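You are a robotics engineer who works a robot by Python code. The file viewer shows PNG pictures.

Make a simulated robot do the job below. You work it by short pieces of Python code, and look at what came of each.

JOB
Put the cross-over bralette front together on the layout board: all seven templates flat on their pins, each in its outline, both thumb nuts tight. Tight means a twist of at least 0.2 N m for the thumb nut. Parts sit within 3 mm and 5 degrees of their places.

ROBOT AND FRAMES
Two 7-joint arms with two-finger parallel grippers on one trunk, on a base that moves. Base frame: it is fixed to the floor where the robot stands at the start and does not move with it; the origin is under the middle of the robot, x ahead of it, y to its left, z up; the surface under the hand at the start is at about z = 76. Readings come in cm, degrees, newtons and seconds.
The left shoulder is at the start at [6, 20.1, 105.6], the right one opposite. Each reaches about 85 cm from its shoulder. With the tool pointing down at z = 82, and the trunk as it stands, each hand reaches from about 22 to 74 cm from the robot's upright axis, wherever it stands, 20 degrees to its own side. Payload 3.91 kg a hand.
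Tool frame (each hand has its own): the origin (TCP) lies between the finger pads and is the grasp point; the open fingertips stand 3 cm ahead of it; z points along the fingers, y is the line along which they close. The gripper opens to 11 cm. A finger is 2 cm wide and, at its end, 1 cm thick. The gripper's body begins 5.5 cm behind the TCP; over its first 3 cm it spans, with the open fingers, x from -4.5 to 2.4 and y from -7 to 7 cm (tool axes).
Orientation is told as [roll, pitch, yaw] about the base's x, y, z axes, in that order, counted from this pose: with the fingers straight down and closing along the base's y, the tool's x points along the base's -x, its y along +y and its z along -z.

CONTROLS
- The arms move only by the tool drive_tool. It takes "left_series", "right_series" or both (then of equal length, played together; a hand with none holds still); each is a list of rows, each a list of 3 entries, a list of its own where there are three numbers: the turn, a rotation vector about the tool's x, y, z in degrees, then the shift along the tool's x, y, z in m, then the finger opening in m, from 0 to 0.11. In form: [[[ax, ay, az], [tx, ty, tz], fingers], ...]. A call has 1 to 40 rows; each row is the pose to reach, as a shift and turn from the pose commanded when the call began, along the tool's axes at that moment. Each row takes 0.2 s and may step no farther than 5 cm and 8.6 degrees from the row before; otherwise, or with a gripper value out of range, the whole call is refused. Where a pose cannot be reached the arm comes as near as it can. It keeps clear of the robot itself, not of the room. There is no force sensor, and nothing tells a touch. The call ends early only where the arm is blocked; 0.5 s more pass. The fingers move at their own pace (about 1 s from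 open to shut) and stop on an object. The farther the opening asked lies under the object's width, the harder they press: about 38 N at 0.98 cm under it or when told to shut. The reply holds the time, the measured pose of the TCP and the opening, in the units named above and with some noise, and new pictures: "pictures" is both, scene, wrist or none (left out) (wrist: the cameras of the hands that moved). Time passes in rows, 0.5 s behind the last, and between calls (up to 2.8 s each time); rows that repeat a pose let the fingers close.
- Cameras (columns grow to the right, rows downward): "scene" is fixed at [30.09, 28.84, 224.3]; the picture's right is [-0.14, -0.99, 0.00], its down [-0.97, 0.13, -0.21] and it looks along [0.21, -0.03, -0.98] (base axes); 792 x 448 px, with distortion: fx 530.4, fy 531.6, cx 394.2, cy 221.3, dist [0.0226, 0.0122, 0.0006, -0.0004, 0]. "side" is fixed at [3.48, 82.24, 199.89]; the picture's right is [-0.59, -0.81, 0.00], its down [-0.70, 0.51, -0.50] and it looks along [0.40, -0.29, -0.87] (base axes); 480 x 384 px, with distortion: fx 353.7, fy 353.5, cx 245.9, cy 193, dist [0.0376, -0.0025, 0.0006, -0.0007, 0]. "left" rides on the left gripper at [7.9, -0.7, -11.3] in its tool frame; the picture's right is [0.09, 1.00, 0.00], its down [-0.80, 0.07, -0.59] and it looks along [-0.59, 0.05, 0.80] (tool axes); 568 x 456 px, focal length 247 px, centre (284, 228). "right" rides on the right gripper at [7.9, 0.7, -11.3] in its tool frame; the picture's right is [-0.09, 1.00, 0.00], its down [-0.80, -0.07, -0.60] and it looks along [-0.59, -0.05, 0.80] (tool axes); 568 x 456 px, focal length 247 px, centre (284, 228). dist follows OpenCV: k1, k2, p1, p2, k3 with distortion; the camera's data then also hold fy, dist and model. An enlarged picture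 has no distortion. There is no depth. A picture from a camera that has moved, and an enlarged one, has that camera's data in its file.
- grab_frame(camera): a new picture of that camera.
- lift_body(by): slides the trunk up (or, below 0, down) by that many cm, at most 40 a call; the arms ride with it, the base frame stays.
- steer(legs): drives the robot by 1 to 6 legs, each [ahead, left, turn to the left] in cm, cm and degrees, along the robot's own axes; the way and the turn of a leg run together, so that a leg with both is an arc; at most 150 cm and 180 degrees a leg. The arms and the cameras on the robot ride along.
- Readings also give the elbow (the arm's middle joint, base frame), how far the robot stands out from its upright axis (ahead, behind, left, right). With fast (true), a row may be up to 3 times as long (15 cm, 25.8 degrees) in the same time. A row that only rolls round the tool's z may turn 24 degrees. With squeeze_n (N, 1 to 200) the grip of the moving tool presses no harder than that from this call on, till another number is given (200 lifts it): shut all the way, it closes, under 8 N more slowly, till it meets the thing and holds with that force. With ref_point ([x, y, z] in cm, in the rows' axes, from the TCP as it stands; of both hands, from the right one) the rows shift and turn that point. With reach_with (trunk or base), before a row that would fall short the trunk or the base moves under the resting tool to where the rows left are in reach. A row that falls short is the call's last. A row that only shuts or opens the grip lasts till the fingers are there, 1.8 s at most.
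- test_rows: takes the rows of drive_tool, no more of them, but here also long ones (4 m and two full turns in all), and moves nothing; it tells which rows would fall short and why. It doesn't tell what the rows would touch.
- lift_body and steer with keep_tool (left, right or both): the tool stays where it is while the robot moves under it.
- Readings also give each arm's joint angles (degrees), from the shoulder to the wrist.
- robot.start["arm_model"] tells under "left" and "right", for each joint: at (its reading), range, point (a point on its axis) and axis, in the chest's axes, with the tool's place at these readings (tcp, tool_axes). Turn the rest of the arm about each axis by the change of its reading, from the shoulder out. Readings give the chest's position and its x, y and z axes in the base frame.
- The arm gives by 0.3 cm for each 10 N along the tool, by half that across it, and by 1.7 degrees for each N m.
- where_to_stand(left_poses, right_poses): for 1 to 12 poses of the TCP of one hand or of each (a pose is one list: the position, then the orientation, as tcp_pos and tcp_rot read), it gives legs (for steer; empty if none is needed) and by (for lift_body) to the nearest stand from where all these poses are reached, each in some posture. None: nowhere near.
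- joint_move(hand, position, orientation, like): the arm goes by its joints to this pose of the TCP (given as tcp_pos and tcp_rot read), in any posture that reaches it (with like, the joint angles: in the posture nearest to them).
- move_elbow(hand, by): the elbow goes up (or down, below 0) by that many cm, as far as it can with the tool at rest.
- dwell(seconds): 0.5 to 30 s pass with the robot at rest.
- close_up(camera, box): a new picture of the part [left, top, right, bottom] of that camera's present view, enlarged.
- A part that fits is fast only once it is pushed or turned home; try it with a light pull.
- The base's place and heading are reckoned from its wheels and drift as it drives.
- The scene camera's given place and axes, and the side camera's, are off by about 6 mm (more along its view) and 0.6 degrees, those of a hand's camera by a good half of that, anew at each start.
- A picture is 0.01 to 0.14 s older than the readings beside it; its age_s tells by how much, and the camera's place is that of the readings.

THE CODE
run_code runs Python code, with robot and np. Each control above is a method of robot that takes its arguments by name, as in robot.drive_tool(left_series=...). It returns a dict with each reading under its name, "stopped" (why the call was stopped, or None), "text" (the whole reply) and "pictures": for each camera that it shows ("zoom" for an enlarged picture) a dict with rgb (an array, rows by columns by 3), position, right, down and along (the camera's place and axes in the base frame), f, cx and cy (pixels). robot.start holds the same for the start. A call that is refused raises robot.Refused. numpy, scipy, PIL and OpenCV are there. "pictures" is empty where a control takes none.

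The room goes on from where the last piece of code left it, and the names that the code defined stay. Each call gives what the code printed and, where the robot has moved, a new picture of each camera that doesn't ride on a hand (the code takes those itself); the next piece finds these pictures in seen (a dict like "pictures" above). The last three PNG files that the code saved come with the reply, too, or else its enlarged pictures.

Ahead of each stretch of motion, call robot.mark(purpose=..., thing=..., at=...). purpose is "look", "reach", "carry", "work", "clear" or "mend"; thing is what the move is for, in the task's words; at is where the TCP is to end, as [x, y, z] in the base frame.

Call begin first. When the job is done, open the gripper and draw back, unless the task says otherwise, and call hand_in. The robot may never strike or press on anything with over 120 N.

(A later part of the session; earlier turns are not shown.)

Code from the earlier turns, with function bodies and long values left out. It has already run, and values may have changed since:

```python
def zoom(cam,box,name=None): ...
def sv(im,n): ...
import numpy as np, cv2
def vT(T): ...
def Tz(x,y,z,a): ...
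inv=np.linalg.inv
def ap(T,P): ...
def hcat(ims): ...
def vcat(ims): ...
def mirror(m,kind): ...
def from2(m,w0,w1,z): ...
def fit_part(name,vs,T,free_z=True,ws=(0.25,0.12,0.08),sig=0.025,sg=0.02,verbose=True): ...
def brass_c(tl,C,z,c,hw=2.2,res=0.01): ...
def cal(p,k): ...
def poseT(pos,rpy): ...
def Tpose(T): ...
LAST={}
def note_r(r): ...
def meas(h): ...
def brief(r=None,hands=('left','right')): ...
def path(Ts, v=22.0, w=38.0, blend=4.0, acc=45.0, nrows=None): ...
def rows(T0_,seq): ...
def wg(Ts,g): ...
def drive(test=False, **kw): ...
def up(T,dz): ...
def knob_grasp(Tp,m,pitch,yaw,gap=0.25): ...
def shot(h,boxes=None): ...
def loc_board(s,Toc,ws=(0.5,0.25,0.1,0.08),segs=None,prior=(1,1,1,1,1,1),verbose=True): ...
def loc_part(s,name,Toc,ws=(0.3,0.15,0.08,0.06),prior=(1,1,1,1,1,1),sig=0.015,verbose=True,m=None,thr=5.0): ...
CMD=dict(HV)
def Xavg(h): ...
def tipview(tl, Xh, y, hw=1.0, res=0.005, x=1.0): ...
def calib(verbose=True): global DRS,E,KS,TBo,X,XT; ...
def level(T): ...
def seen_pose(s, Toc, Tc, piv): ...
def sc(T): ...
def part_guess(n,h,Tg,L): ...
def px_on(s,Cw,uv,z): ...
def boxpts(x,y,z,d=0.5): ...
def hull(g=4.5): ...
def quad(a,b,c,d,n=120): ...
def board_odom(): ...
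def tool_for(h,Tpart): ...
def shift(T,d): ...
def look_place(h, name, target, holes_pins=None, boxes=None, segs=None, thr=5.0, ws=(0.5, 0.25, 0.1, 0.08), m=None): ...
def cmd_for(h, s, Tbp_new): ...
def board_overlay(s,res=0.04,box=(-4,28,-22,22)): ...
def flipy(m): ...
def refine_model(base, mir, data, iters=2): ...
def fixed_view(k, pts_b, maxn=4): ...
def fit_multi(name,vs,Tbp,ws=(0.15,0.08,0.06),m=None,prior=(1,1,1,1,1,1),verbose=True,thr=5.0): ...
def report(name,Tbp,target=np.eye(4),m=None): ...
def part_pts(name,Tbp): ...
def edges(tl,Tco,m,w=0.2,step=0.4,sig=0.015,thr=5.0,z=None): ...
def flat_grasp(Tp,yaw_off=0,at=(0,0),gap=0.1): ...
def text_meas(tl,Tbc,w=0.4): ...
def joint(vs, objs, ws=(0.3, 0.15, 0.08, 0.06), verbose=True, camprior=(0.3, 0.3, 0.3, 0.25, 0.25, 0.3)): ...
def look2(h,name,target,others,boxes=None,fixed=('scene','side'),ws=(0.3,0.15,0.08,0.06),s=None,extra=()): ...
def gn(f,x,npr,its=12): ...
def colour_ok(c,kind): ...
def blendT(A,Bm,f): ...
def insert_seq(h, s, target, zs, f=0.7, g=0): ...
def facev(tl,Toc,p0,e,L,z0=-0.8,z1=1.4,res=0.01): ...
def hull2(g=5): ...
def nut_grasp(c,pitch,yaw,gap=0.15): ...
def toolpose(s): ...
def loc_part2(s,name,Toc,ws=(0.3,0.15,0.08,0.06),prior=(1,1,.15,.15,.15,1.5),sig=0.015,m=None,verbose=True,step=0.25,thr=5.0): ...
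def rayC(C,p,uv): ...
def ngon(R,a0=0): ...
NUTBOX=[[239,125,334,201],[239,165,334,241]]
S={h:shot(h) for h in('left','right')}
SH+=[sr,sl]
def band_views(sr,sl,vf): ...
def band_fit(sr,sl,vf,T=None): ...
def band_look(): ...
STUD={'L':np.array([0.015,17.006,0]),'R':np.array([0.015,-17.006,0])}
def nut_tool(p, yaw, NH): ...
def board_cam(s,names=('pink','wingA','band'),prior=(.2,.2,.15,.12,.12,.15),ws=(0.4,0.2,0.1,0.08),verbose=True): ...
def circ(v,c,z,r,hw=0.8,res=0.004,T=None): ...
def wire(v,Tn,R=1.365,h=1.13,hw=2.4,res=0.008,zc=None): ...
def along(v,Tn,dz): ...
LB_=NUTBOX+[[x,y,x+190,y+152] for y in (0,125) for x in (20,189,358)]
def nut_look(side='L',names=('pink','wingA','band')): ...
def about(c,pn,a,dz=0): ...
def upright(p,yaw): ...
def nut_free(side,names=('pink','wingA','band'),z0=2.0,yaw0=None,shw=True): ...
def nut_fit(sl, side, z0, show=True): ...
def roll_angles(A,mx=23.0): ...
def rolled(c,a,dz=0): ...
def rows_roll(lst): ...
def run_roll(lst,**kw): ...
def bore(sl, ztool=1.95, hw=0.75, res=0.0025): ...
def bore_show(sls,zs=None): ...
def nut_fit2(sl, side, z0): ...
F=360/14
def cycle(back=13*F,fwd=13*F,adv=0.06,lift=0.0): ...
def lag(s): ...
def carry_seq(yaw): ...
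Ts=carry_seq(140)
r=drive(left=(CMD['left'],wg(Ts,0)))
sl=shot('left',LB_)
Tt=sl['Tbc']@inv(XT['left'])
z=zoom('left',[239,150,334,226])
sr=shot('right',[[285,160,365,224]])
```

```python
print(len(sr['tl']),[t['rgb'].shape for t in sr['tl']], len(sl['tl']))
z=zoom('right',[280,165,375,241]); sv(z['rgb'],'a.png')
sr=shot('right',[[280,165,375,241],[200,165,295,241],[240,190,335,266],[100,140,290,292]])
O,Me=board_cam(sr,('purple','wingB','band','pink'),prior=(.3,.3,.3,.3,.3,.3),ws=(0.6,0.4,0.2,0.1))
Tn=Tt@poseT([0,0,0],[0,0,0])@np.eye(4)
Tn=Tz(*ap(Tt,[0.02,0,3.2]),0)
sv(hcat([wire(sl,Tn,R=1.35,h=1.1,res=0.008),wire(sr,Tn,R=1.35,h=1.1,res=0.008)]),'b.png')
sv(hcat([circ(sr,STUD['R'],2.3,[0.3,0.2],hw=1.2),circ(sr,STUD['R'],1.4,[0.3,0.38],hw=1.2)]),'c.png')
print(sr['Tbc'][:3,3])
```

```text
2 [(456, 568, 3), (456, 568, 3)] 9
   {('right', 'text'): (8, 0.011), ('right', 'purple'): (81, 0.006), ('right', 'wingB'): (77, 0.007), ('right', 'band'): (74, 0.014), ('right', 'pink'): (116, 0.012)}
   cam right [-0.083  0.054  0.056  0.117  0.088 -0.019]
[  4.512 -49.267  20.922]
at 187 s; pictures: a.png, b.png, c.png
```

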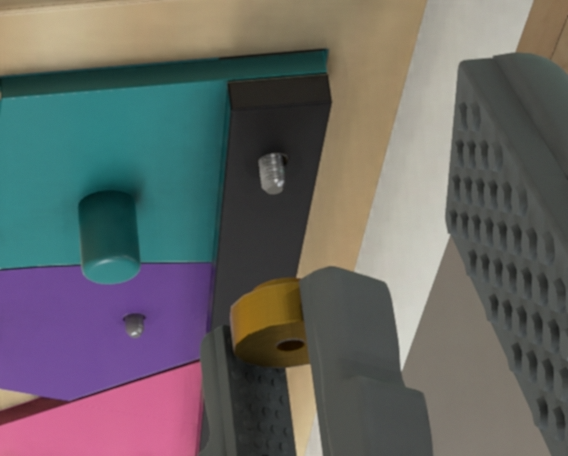

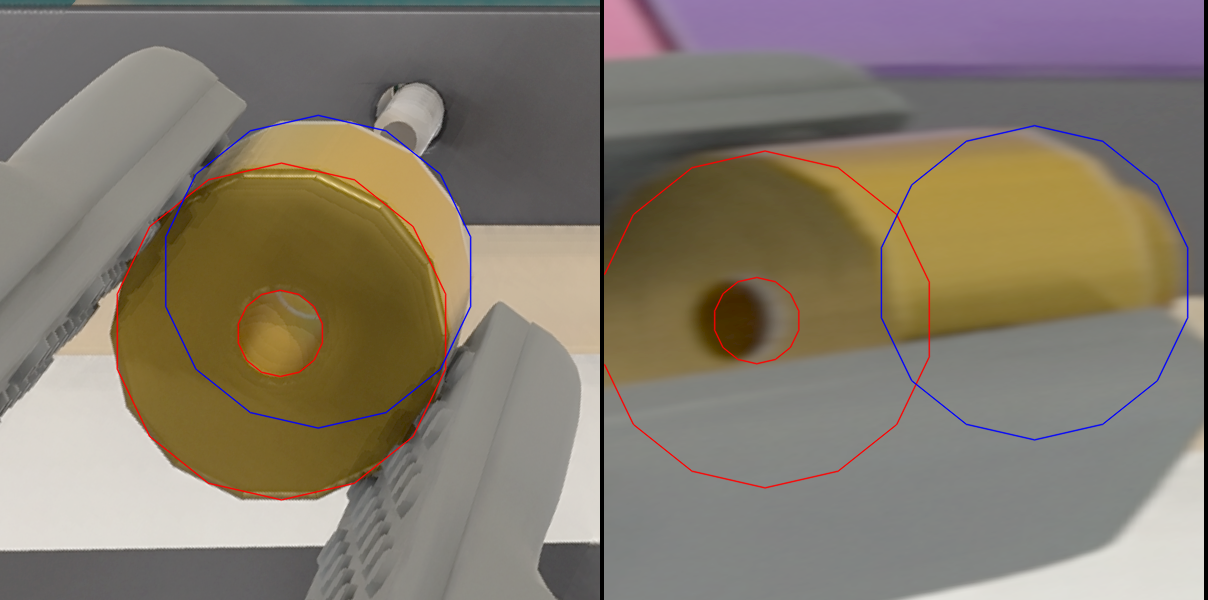

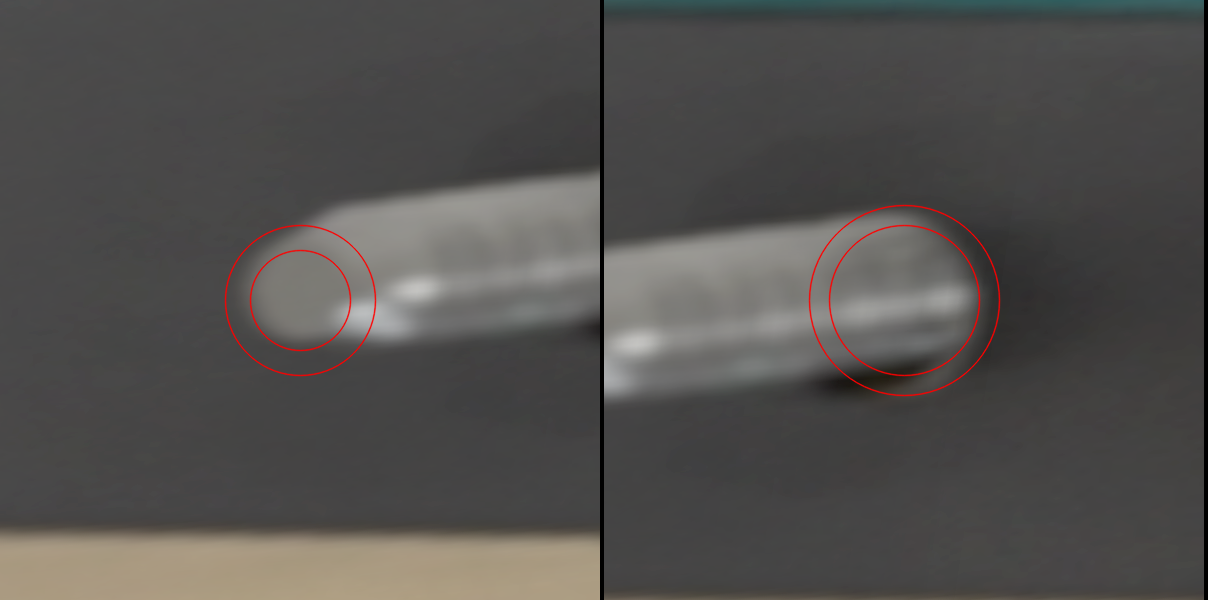

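```python
STUD['R']=np.array([0.055,-17.025,0.])
NT=np.array([0.06,0,3.12])
pn=ap(Tt,NT); print('nut',pn)
Bc=CMD['left']@XT['left']@inv(sl['Tbc'])
d=Bc[:3,:3]@(STUD['R']+[0,0,2.9]-pn); print(d)
T1=shift(CMD['left'],d)
Ts=path([CMD['left'],T1],v=5,blend=0.3); print(len(Ts),Tpose(T1))
robot.mark(purpose='carry',thing='second thumb nut, onto the right stud',at=T1[:3,3].round(2).tolist())
r=drive(left=(CMD['left'],wg(Ts,0))); CMD['left']=T1
def look2(z0=None):
    sl=shot('left',LB_); SH.append(sl); S['left']=sl
    board_cam(sl,('purple','wingB','band','pink'))
    Tt=sl['Tbc']@inv(XT['left']); sl['Tt']=Tt; print('tool in board',Tpose(Tt),'nut',ap(Tt,NT)-STUD['R'])
    return sl
sl=look2(); Tt=sl['Tt']
sr2=shot('right',[[280,165,375,241],[200,165,295,241],[240,190,335,266],[100,140,290,292]]); board_cam(sr2,('purple','wingB','band','pink'),prior=(.3,.3,.3,.3,.3,.3),ws=(0.6,0.4,0.2,0.1))
Tn=Tz(*ap(Tt,NT),12)
sv(hcat([wire(sl,Tn,R=1.35,h=1.1,res=0.008),wire(sr2,Tn,R=1.35,h=1.1,res=0.008)]),'b.png')
z=zoom('right',[302,178,350,216]); sv(z['rgb'],'a.png')
sv(bore_show([sl]),'c.png')
```

```text
nut [  0.162 -17.102   5.475]
[-0.109  0.077 -2.574]
4 [ 38.341  -7.673  84.026   0.      0.    140.   ]
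t 187.8 base [-0.24, 5.22, -0.6] chest [0.15, 5.05, 105.75]
  left [38.39, -7.77, 84.22] [-0.1, 0.0, 140.0] open 2.54 q [-68.8, 70.6, -38.0, 90.2, 32.0, 46.0, 162.9] elb [17.68, 0.78, 126.53]
   {('left', 'lines'): (7, 0.001), ('left', 'purple'): (71, 0.005), ('left', 'wingB'): (52, 0.011), ('left', 'band'): (106, 0.019), ('left', 'pink'): (63, 0.007)}
   cam left [ 0.044 -0.2   -0.156 -0.075  0.115 -0.184]
tool in board [  0.13  -17.125   6.225  -0.089  -0.094 142.142] nut [ 0.121 -0.129  3.105]
   {('right', 'text'): (8, 0.01), ('right', 'purple'): (80, 0.007), ('right', 'wingB'): (76, 0.008), ('right', 'band'): (61, 0.032), ('right', 'pink'): (116, 0.012)}
   cam right [-0.086  0.068  0.042  0.119  0.088 -0.012]
at 188 s; pictures: scene, side, b.png, a.png, c.png
```

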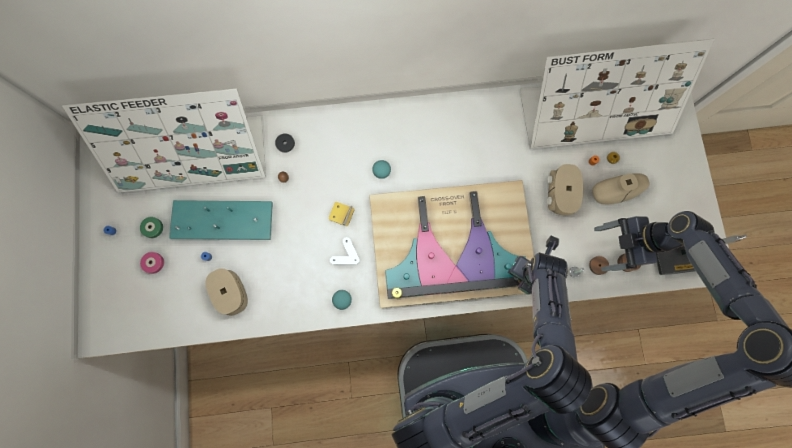

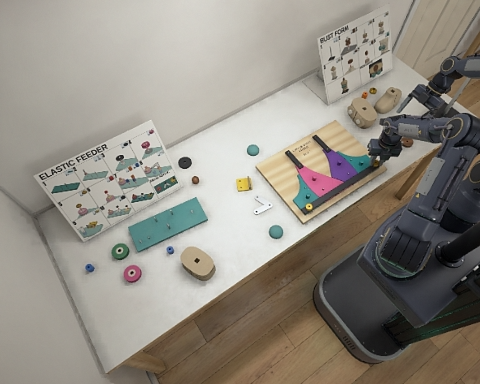

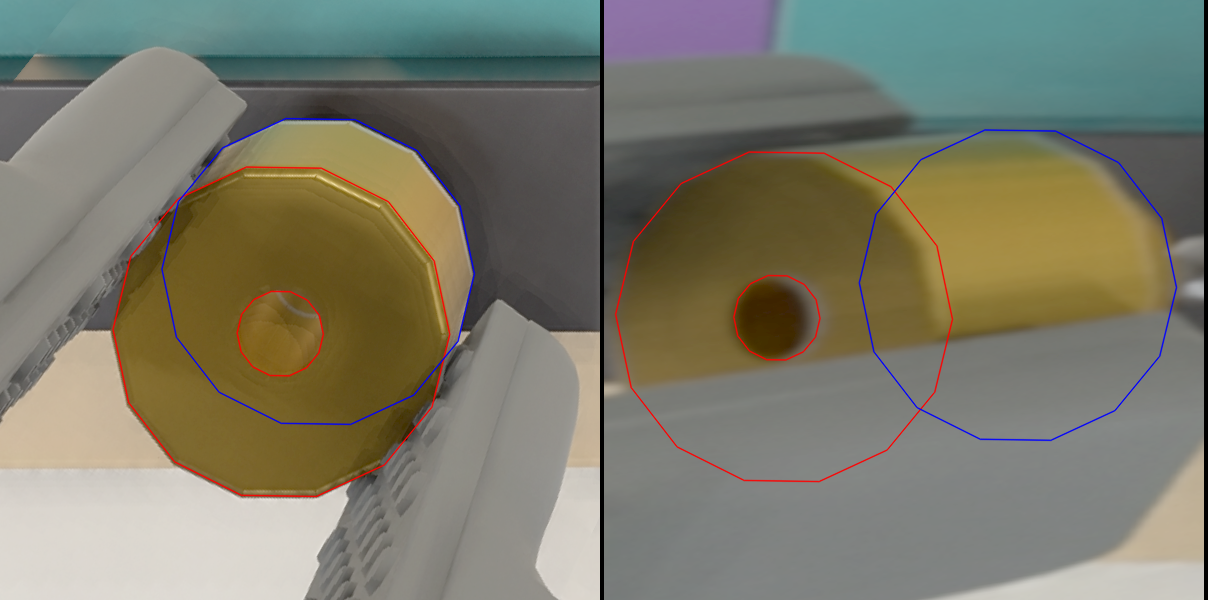

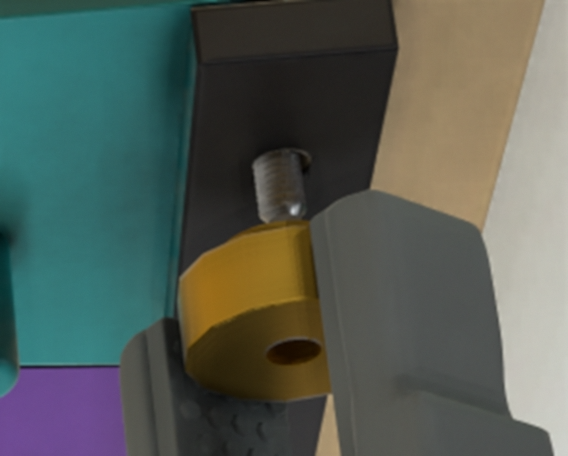

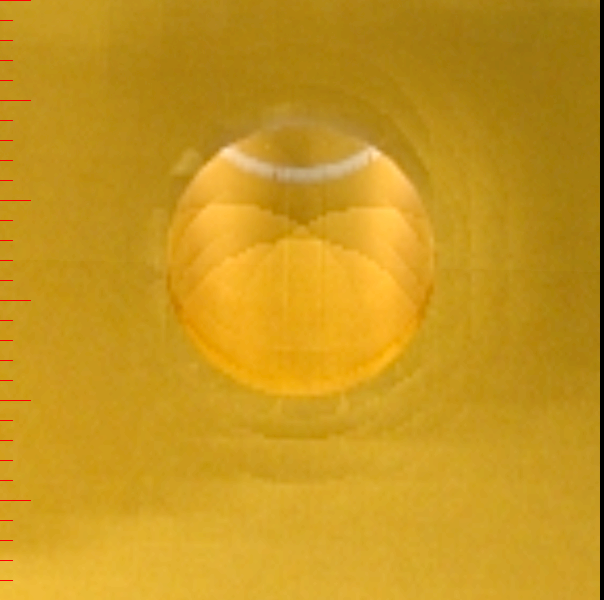

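```python
pn=ap(Tt,NT)
Bc=CMD['left']@XT['left']@inv(sl['Tbc'])
d=Bc[:3,:3]@(STUD['R']+[0,0,2.70]-pn); print(d)
T1=shift(CMD['left'],d)
Ts=[shift(CMD['left'],d*[0.7,0.7,0.4]),T1]
robot.mark(purpose='carry',thing='second thumb nut, onto the right stud',at=T1[:3,3].round(2).tolist())
r=drive(left=(CMD['left'],wg(Ts,0))); CMD['left']=T1
sl=look2(); Tt=sl['Tt']
sr2=shot('right',[[280,165,375,241],[200,165,295,241],[240,190,335,266],[100,140,290,292]]); sr2['Tbc']=sr['Tbc']
Tn=Tz(*ap(Tt,NT),12)
sv(hcat([wire(sl,Tn,R=1.35,h=1.1,res=0.008),wire(sr2,Tn,R=1.35,h=1.1,res=0.008)]),'b.png')
z=zoom('right',[302,178,350,216]); sv(z['rgb'],'a.png')
sv(bore_show([sl]),'c.png')
```

```text
[-0.116  0.133 -0.405]
t 188.5 base [-0.24, 5.22, -0.6] chest [0.28, 5.06, 105.64]
  left [38.28, -7.77, 83.77] [-0.1, 0.0, 140.0] open 2.54 q [-70.2, 71.9, -40.2, 90.6, 35.5, 46.5, 160.5] elb [16.7, 0.3, 125.78]
   {('left', 'lines'): (7, 0.001), ('left', 'purple'): (69, 0.005), ('left', 'wingB'): (51, 0.008), ('left', 'band'): (112, 0.02), ('left', 'pink'): (60, 0.007)}
   cam left [ 0.036 -0.174 -0.115 -0.089  0.136 -0.194]
tool in board [  0.009 -17.029   5.761  -0.114  -0.091 142.196] nut [ 0.001 -0.033  2.641]
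at 189 s; pictures: scene, side, b.png, a.png, c.png
```

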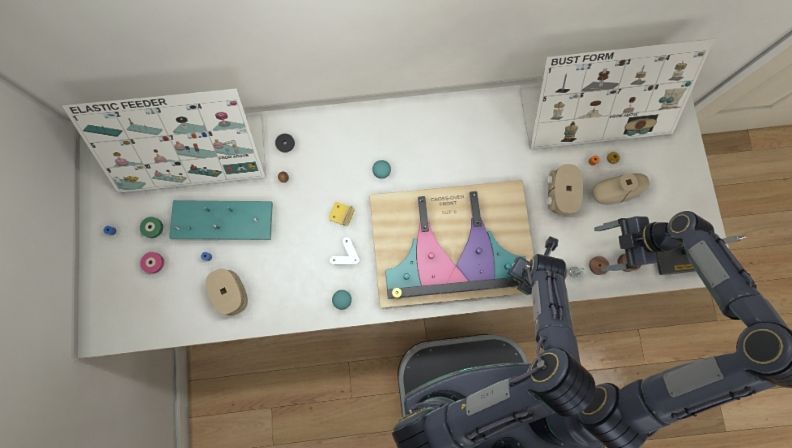

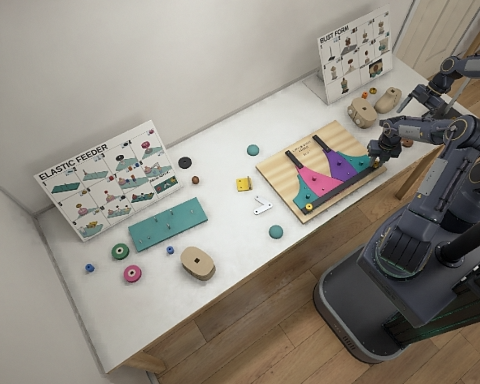

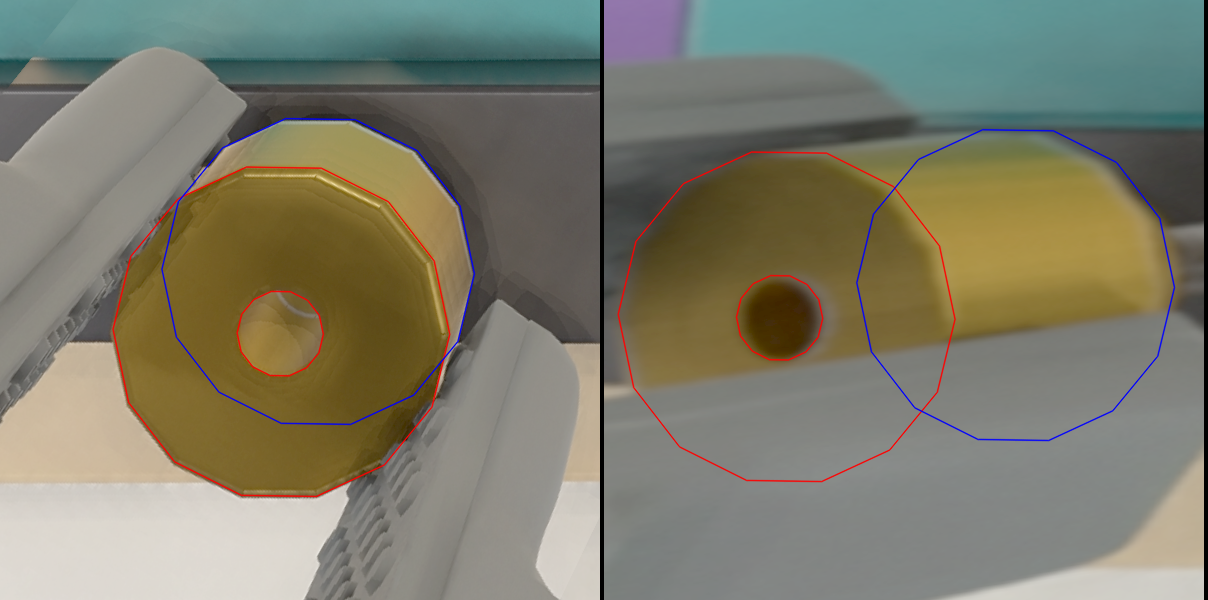

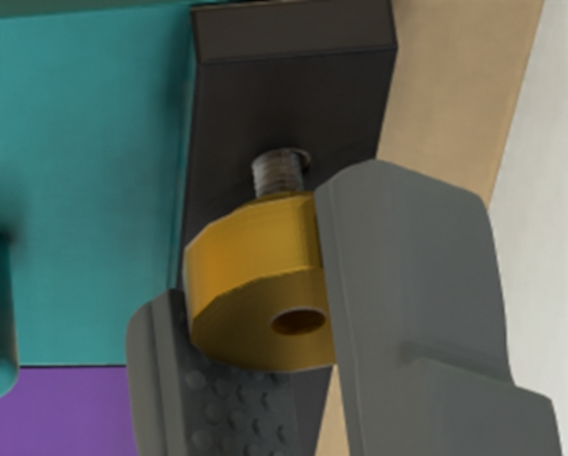

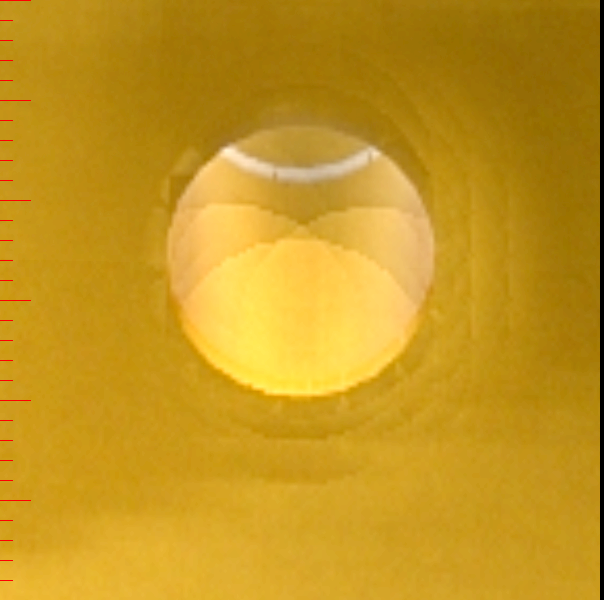

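```python
pn=ap(Tt,NT)
Bc=CMD['left']@XT['left']@inv(sl['Tbc'])
d=Bc[:3,:3]@(STUD['R']+[0,-0.01,1.97]-pn); print(d)
T1=shift(CMD['left'],d)
Ts=[shift(CMD['left'],d*f) for f in (0.35,0.7,1)]
robot.mark(purpose='carry',thing='second thumb nut, onto the thread of the right stud',at=T1[:3,3].round(2).tolist())
r=drive(left=(CMD['left'],wg(Ts,0))); CMD['left']=T1
sl=look2(); Tt=sl['Tt']
Tn=nut_fit2(sl,'R',2.1)
sr2=shot('right',[[280,165,375,241]]); sr2['Tbc']=sr['Tbc']
sv(hcat([wire(sl,Tn,R=1.35,h=1.1,res=0.008),wire(sr2,Tn,R=1.35,h=1.1,res=0.008)]),'b.png')
z=zoom('right',[302,178,350,216]); sv(z['rgb'],'a.png')
sv(bore_show([sl]),'c.png')
print(LAST["left joints allow a turn about the tool's z of"])
```

```text
[-0.     0.021 -0.671]
t 189.3 base [-0.24, 5.22, -0.6] chest [0.29, 5.07, 105.64]
  left [38.29, -7.75, 83.21] [-0.1, 0.0, 140.0] open 2.54 q [-69.8, 72.5, -39.8, 90.6, 35.7, 45.8, 160.3] elb [16.92, 0.27, 125.49]
   {('left', 'lines'): (7, 0.001), ('left', 'purple'): (67, 0.004), ('left', 'wingB'): (51, 0.009), ('left', 'band'): (106, 0.017), ('left', 'pink'): (58, 0.008)}
   cam left [ 0.104 -0.212 -0.195 -0.089  0.124 -0.222]
tool in board [  0.021 -17.008   5.192  -0.145  -0.043 142.17 ] nut [ 0.017 -0.012  2.072]
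t 189.3 nut bottom z 2.105 cross [0.002 0.003] yaw 18.9 vs tool 5.3 inset 0.014 tool [  0.021 -17.008   5.192  -0.145  -0.043 142.17 ] stud in tool [ 0.039 -0.001]
[360.0, -30.0]
at 189 s; pictures: scene, side, b.png, a.png, c.png
```

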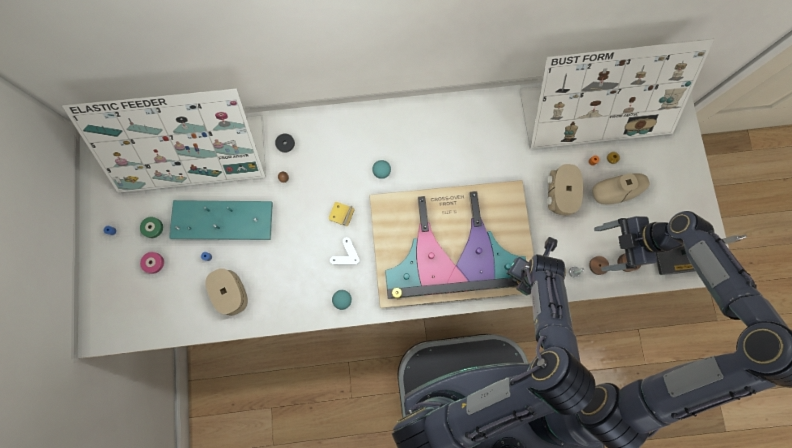

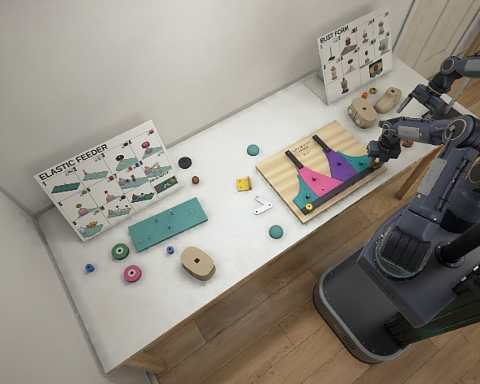

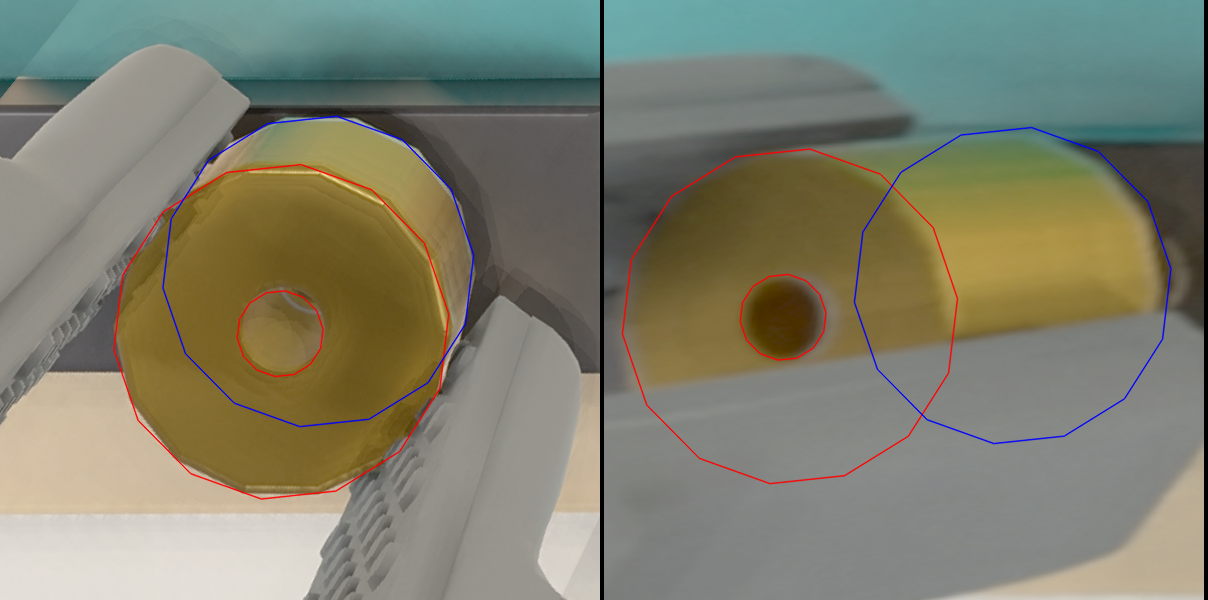

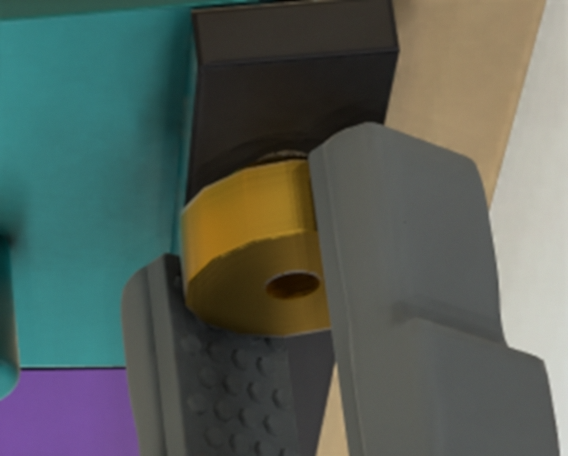

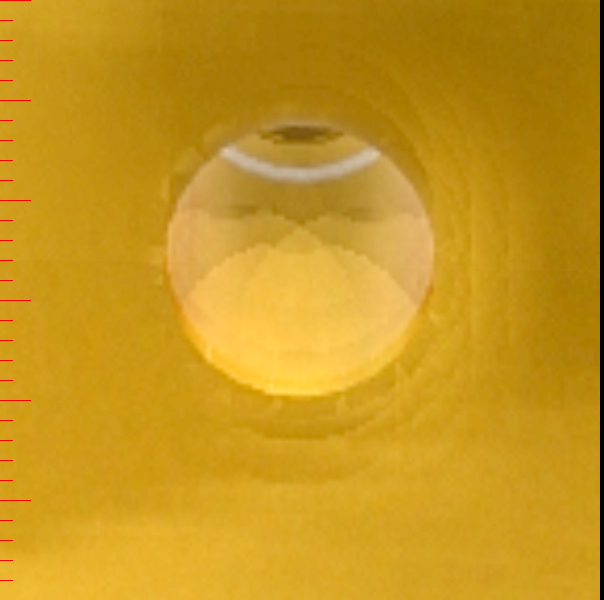

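```python
RS=[sl]
A=14*F-10
lst=[(a,0.07*a/A,0) for a in roll_angles(A,24)]
print(robot.test_rows(left_series=rows_roll(lst))['text'])
```

```text
every row is in reach
at 189 s; pictures: scene, side
```

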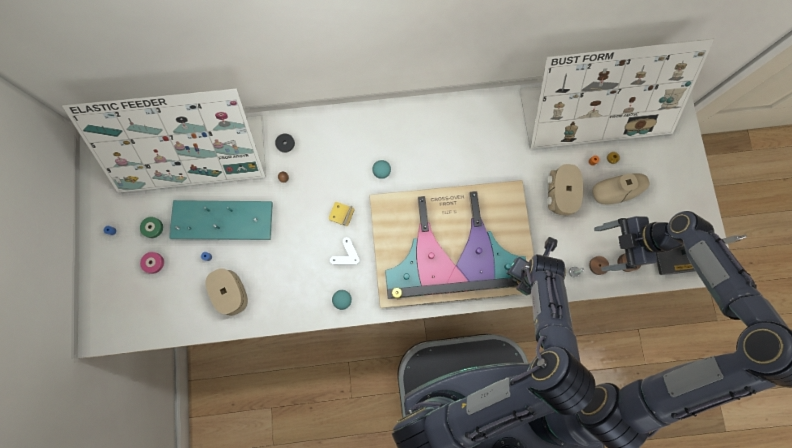

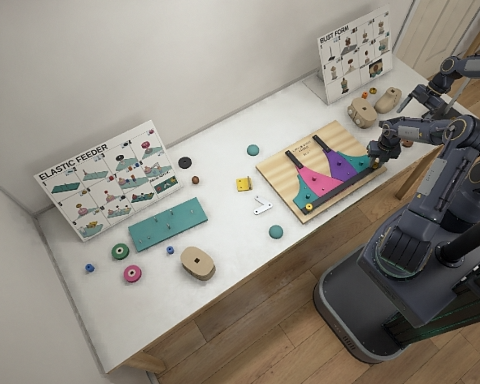

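```python
A=330
lst=[(a,0.07*a/A,0) for a in roll_angles(A,24)]
robot.mark(purpose='work',thing='second thumb nut, screw it down on the right stud',at=CMD['left'][:3,3].round(2).tolist())
r=run_roll(lst,squeeze_n=20); TOT=A
sl=look2(); Tn=nut_fit2(sl,'R',2.0); RS.append(sl); print('lag',lag(sl),[lag_ for lag_ in []])
sv(wire(sl,Tn,R=1.35,h=1.1,res=0.008),'b.png')
z=zoom('right',[302,178,350,216]); sv(z['rgb'],'a.png')
sv(bore_show(RS[-2:]),'c.png')
```

```text
t 192.7 base [-0.25, 5.22, -0.6] chest [0.33, 5.1, 105.64]
  left [38.17, -7.79, 83.08] [0.2, 0.4, 170.2] open 2.5 q [-22.8, 67.9, 28.7, 90.8, -55.6, 54.5, -106.2] elb [34.88, 17.81, 121.66]
   ["left joints allow a turn about the tool's z of: [70.0, -360.0]"]
   {('left', 'purple'): (39, 0.007), ('left', 'wingB'): (32, 0.012), ('left', 'band'): (109, 0.009), ('left', 'pink'): (12, 0.004)}
   cam left [ 0.145 -0.141 -0.176 -0.043  0.037 -0.294]
tool in board [  0.058 -17.024   5.119   0.04    0.346 172.403] nut [ 0.081 -0.011  2.   ]
t 192.7 nut bottom z 2.078 cross [0.    0.003] yaw 12.9 vs tool -5.2 inset 0.016 tool [  0.058 -17.024   5.119   0.04    0.346 172.403] stud in tool [-0.018  0.   ]
lag 2.4034740091121876 []
at 193 s; pictures: scene, side, b.png, a.png, c.png
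```

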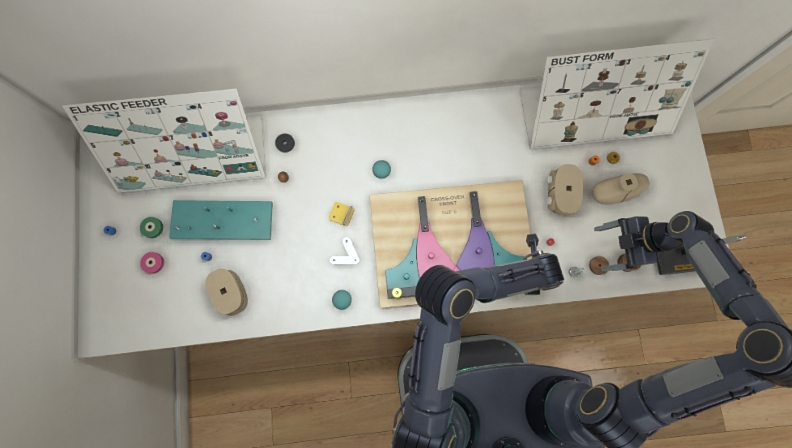

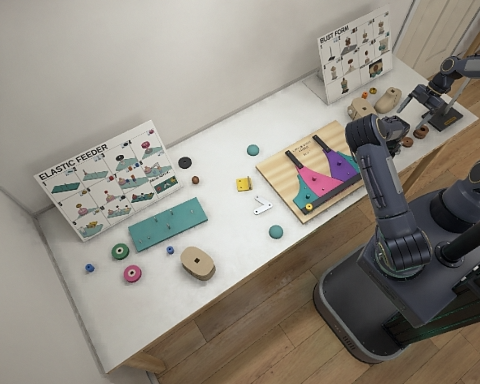

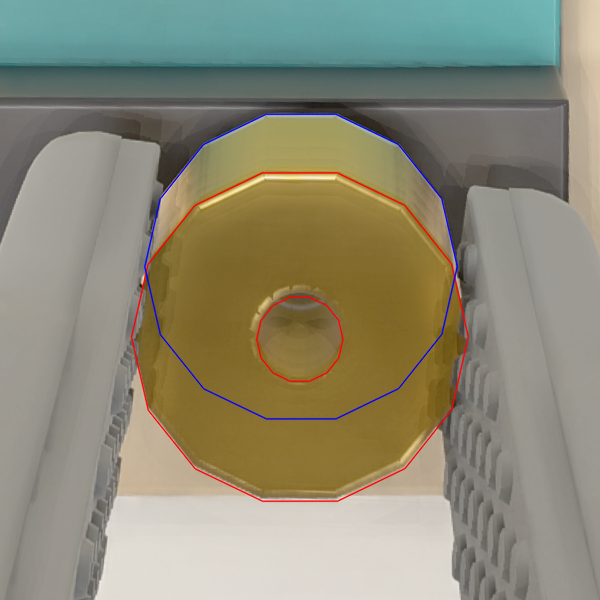

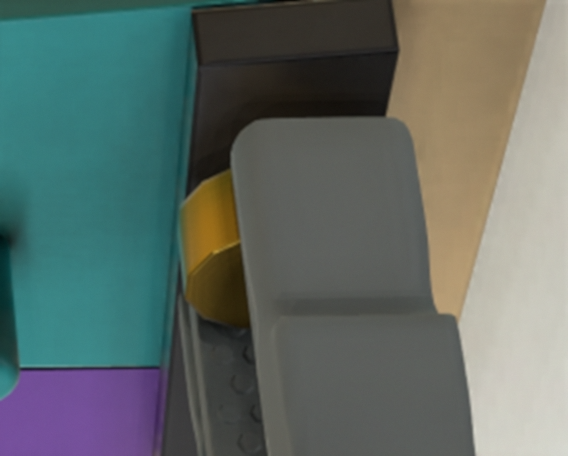

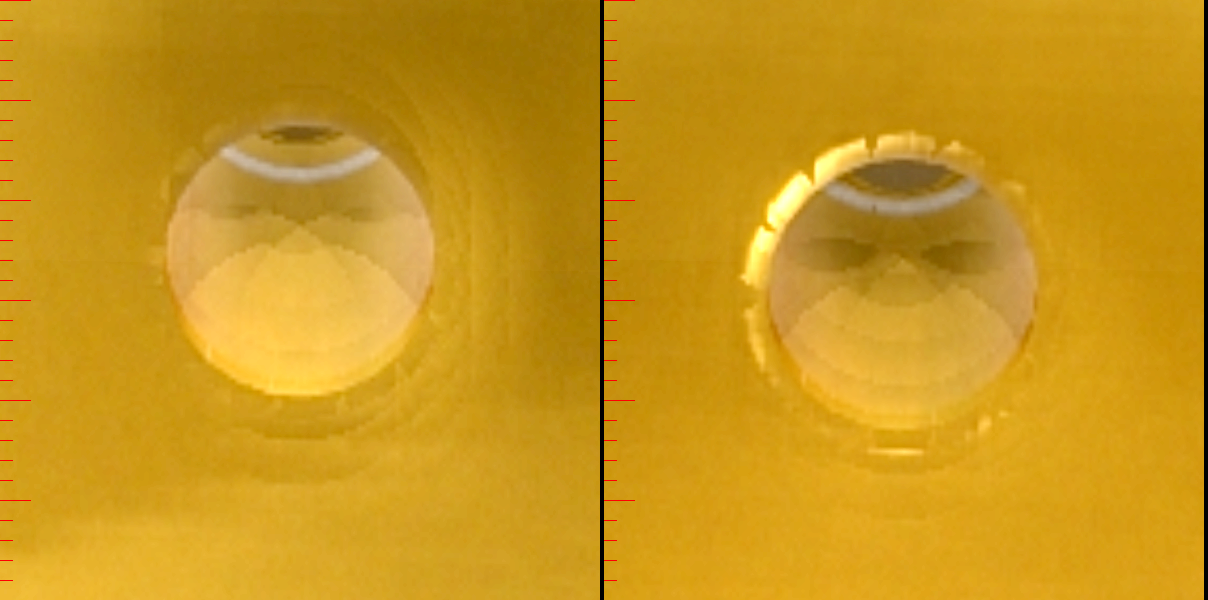

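```python
robot.mark(purpose='work',thing='second thumb nut, screw it down on the right stud',at=CMD['left'][:3,3].round(2).tolist())
r=cycle(13*F,13*F,adv=0.07); TOT+=13*F
sl=look2(); Tn=nut_fit2(sl,'R',1.95); RS.append(sl); print('lag',lag(sl),TOT)
sv(wire(sl,Tn,R=1.35,h=1.1,res=0.008),'b.png')
sv(bore_show(RS[-2:]),'c.png')
```

```text
t 201.7 base [-0.25, 5.22, -0.6] chest [0.15, 5.14, 105.53]
  left [38.29, -7.71, 82.98] [0.2, 0.3, 170.0] open 2.5 q [-23.1, 68.0, 28.3, 90.9, -55.4, 54.1, -106.4] elb [35.1, 17.82, 121.31]
   ["left joints allow a turn about the tool's z of: [70.0, -360.0]"]
   {('left', 'purple'): (39, 0.008), ('left', 'wingB'): (32, 0.01), ('left', 'band'): (109, 0.013), ('left', 'pink'): (12, 0.004)}
   cam left [ 0.177 -0.126 -0.117 -0.057  0.026 -0.245]
tool in board [  0.004 -17.015   4.988   0.077   0.248 172.148] nut [ 0.021 -0.004  1.869]
t 201.7 nut bottom z 1.974 cross [0.    0.003] yaw 19.8 vs tool 2.0 inset 0.017 tool [  0.004 -17.015   4.988   0.077   0.248 172.148] stud in tool [ 0.041 -0.   ]
lag 2.148295772242534 664.2857142857142
at 202 s; pictures: scene, side, b.png, c.png
```

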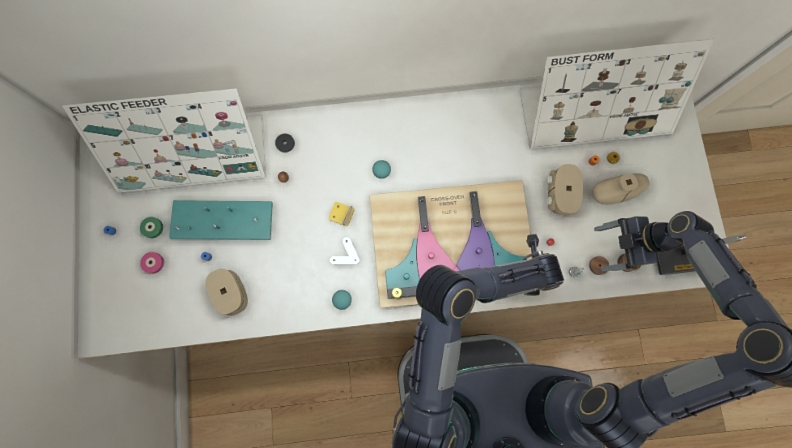

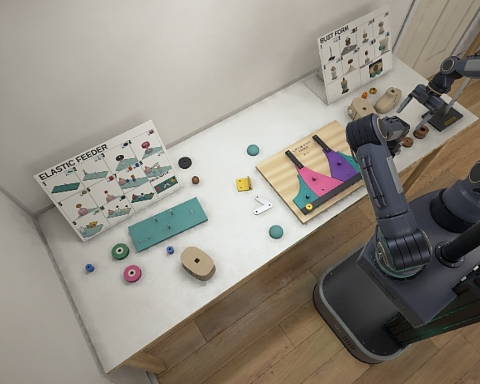

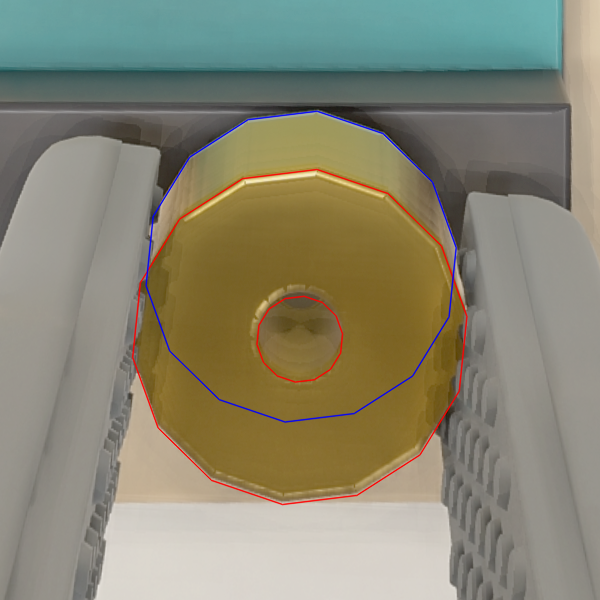

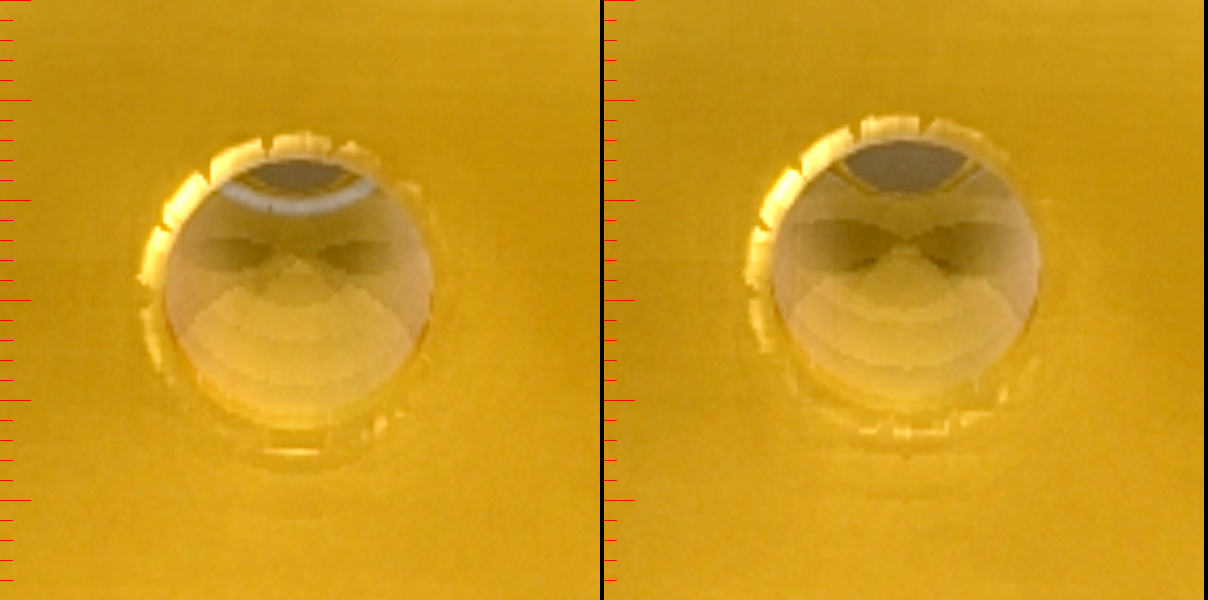

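```python
for z0 in (1.87,1.78):
    robot.mark(purpose='work',thing='second thumb nut, screw it down on the right stud',at=CMD['left'][:3,3].round(2).tolist())
    r=cycle(13*F,13*F,adv=0.07); TOT+=13*F
    sl=look2(); Tn=nut_fit2(sl,'R',z0); RS.append(sl); print('lag',lag(sl),TOT)
    if lag(sl)>2.8: break
sv(wire(sl,Tn,R=1.35,h=1.1,res=0.008),'b.png')
sv(bore_show(RS[-2:]),'c.png')
LS=[s for s in SH if 'Tn' in s and 150<s['time']<172.5]
sv(bore_show(LS[1:3]),'a.png'); print([s['time'] for s in LS])
```

```text
t 210.7 base [-0.24, 5.22, -0.6] chest [0.19, 5.11, 105.52]
  left [38.29, -7.77, 82.8] [0.3, 0.3, 169.7] open 2.5 q [-23.2, 68.0, 27.7, 90.9, -54.9, 53.5, -107.1] elb [35.0, 17.57, 121.94]
   ["left joints allow a turn about the tool's z of: [70.0, -360.0]"]
   {('left', 'purple'): (40, 0.008), ('left', 'wingB'): (34, 0.014), ('left', 'band'): (109, 0.011), ('left', 'pink'): (11, 0.003)}
   cam left [ 0.16  -0.172 -0.162 -0.051  0.014 -0.199]
tool in board [  0.133 -17.031   4.838   0.179   0.249 171.859] nut [ 0.15  -0.026  1.718]
t 210.7 nut bottom z 1.863 cross [-0. -0.] yaw 25.4 vs tool 7.9 inset 0.019 tool [  0.133 -17.031   4.838   0.179   0.249 171.859] stud in tool [-0.088 -0.002]
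lag 1.8590124773450327 998.5714285714284
t 219.8 base [-0.24, 5.22, -0.6] chest [0.19, 5.11, 105.5]
  left [38.41, -7.77, 82.7] [0.2, 0.3, 169.8] open 2.5 q [-23.2, 68.2, 27.8, 90.8, -55.3, 53.6, -106.8] elb [35.06, 17.65, 121.77]
   ["left joints allow a turn about the tool's z of: [70.0, -360.0]"]
   {('left', 'purple'): (40, 0.008), ('left', 'wingB'): (35, 0.014), ('left', 'band'): (107, 0.012), ('left', 'pink'): (11, 0.004)}
   cam left [ 0.187 -0.133 -0.188 -0.054  0.006 -0.229]
tool in board [  0.188 -17.037   4.723   0.102   0.232 171.94 ] nut [ 0.205 -0.028  1.603]
t 219.8 nut bottom z 1.769 cross [0.    0.001] yaw 14.8 vs tool -2.9 inset 0.021 tool [  0.188 -17.037   4.723   0.102   0.232 171.94 ] stud in tool [-0.143  0.002]
lag 1.940134633645954 1332.8571428571427
[152.6, 161.6, 170.8, 171.9]
at 220 s; pictures: scene, side, b.png, c.png, a.png
```

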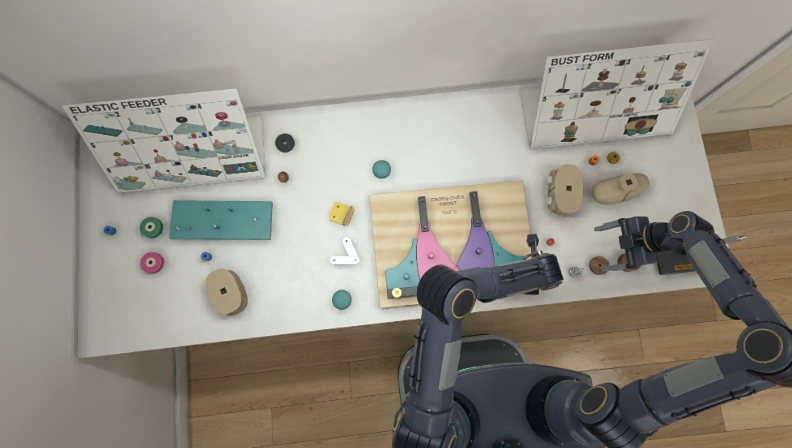

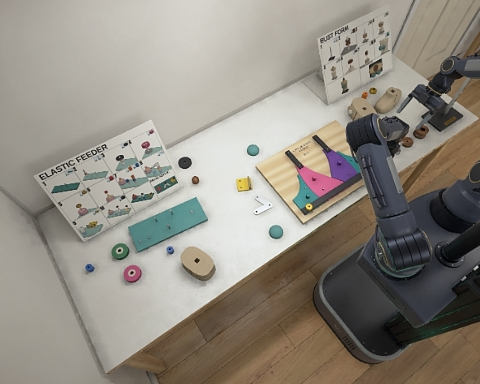

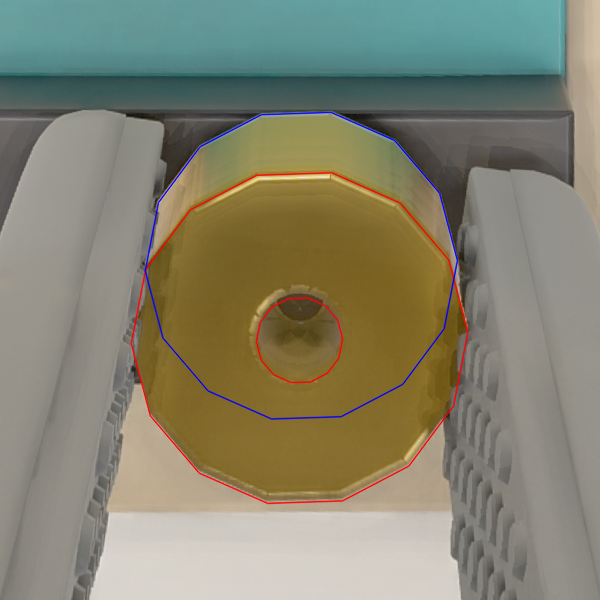

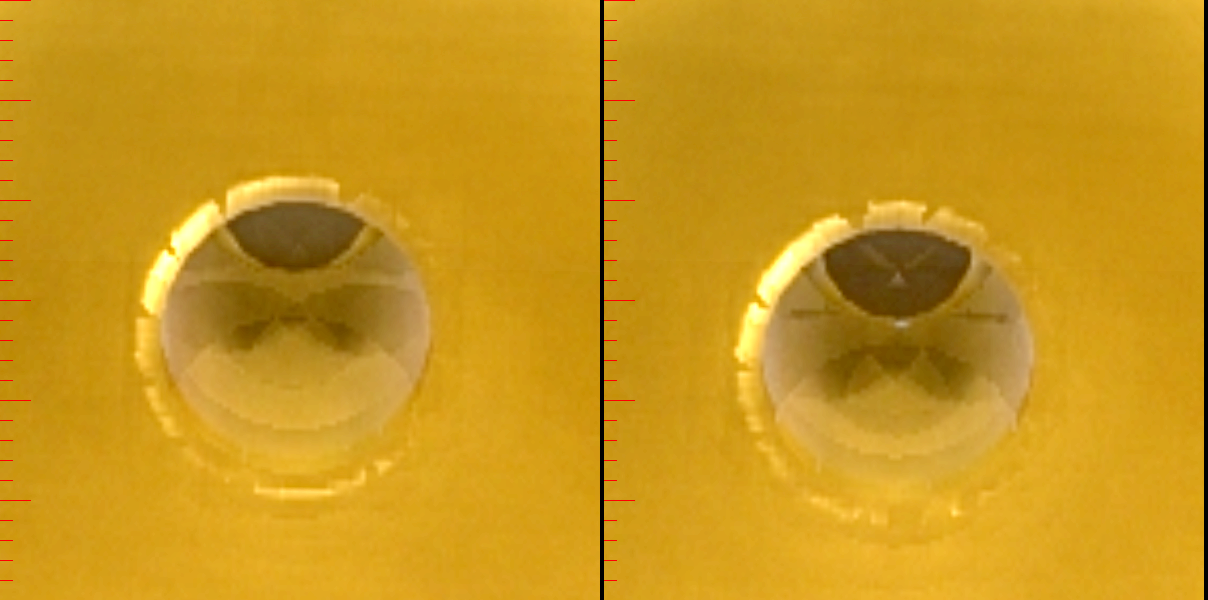

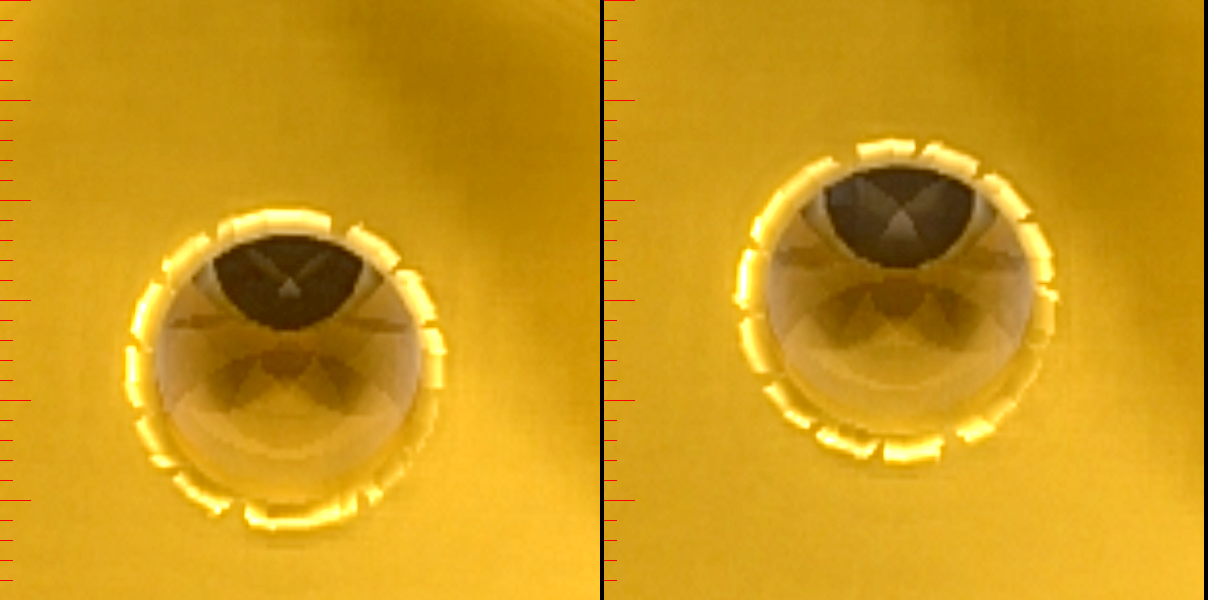

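```python
robot.mark(purpose='work',thing='second thumb nut, screw it down to its seat',at=CMD['left'][:3,3].round(2).tolist())
r=cycle(8*F,190,adv=0.03,lift=0.06); TOT+=190
sl=look2(); Tn=nut_fit2(sl,'R',1.73); RS.append(sl); print('lag',lag(sl),TOT)
sv(wire(sl,Tn,R=1.35,h=1.1,res=0.008),'b.png')
sv(bore_show(RS[-2:]),'c.png')
z=zoom('right',[302,178,350,216]); sv(z['rgb'],'a.png')
print([(s['time'],round(((Tpose(s['T'])[5]-Tpose(s['Tt'])[5])+180)%360-180,2)) for s in RS])
```

```text
t 226.5 base [-0.24, 5.22, -0.6] chest [0.15, 5.12, 105.49]
  left [38.34, -7.8, 82.82] [0.2, 0.2, -174.6] open 2.6 q [-24.6, 67.4, 25.7, 90.7, -52.9, 52.6, -92.6] elb [34.25, 17.25, 122.35]
   ["left joints allow a turn about the tool's z of: [90.0, -340.0]"]
   {('left', 'purple'): (35, 0.006), ('left', 'wingB'): (42, 0.007), ('left', 'band'): (91, 0.011), ('left', 'pink'): (8, 0.002)}
   cam left [ 0.235 -0.062 -0.138 -0.065 -0.065 -0.234]
tool in board [   0.153  -17.03     4.867   -0.012    0.118 -172.541] nut [0.164 0.004 1.747]
t 226.5 nut bottom z 1.754 cross [ 0.004 -0.018] yaw 14.9 vs tool 7.4 inset 0.010 tool [   0.153  -17.03     4.867   -0.012    0.118 -172.541] stud in tool [-0.102 -0.017]
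lag 1.7442659963769245 1522.8571428571427
[(189.3, np.float64(-2.17)), (192.7, np.float64(-2.2)), (201.7, np.float64(-2.15)), (210.7, np.float64(-2.16)), (219.8, np.float64(-2.14)), (226.5, np.float64(-2.06))]
at 226 s; pictures: scene, side, b.png, c.png, a.png
```

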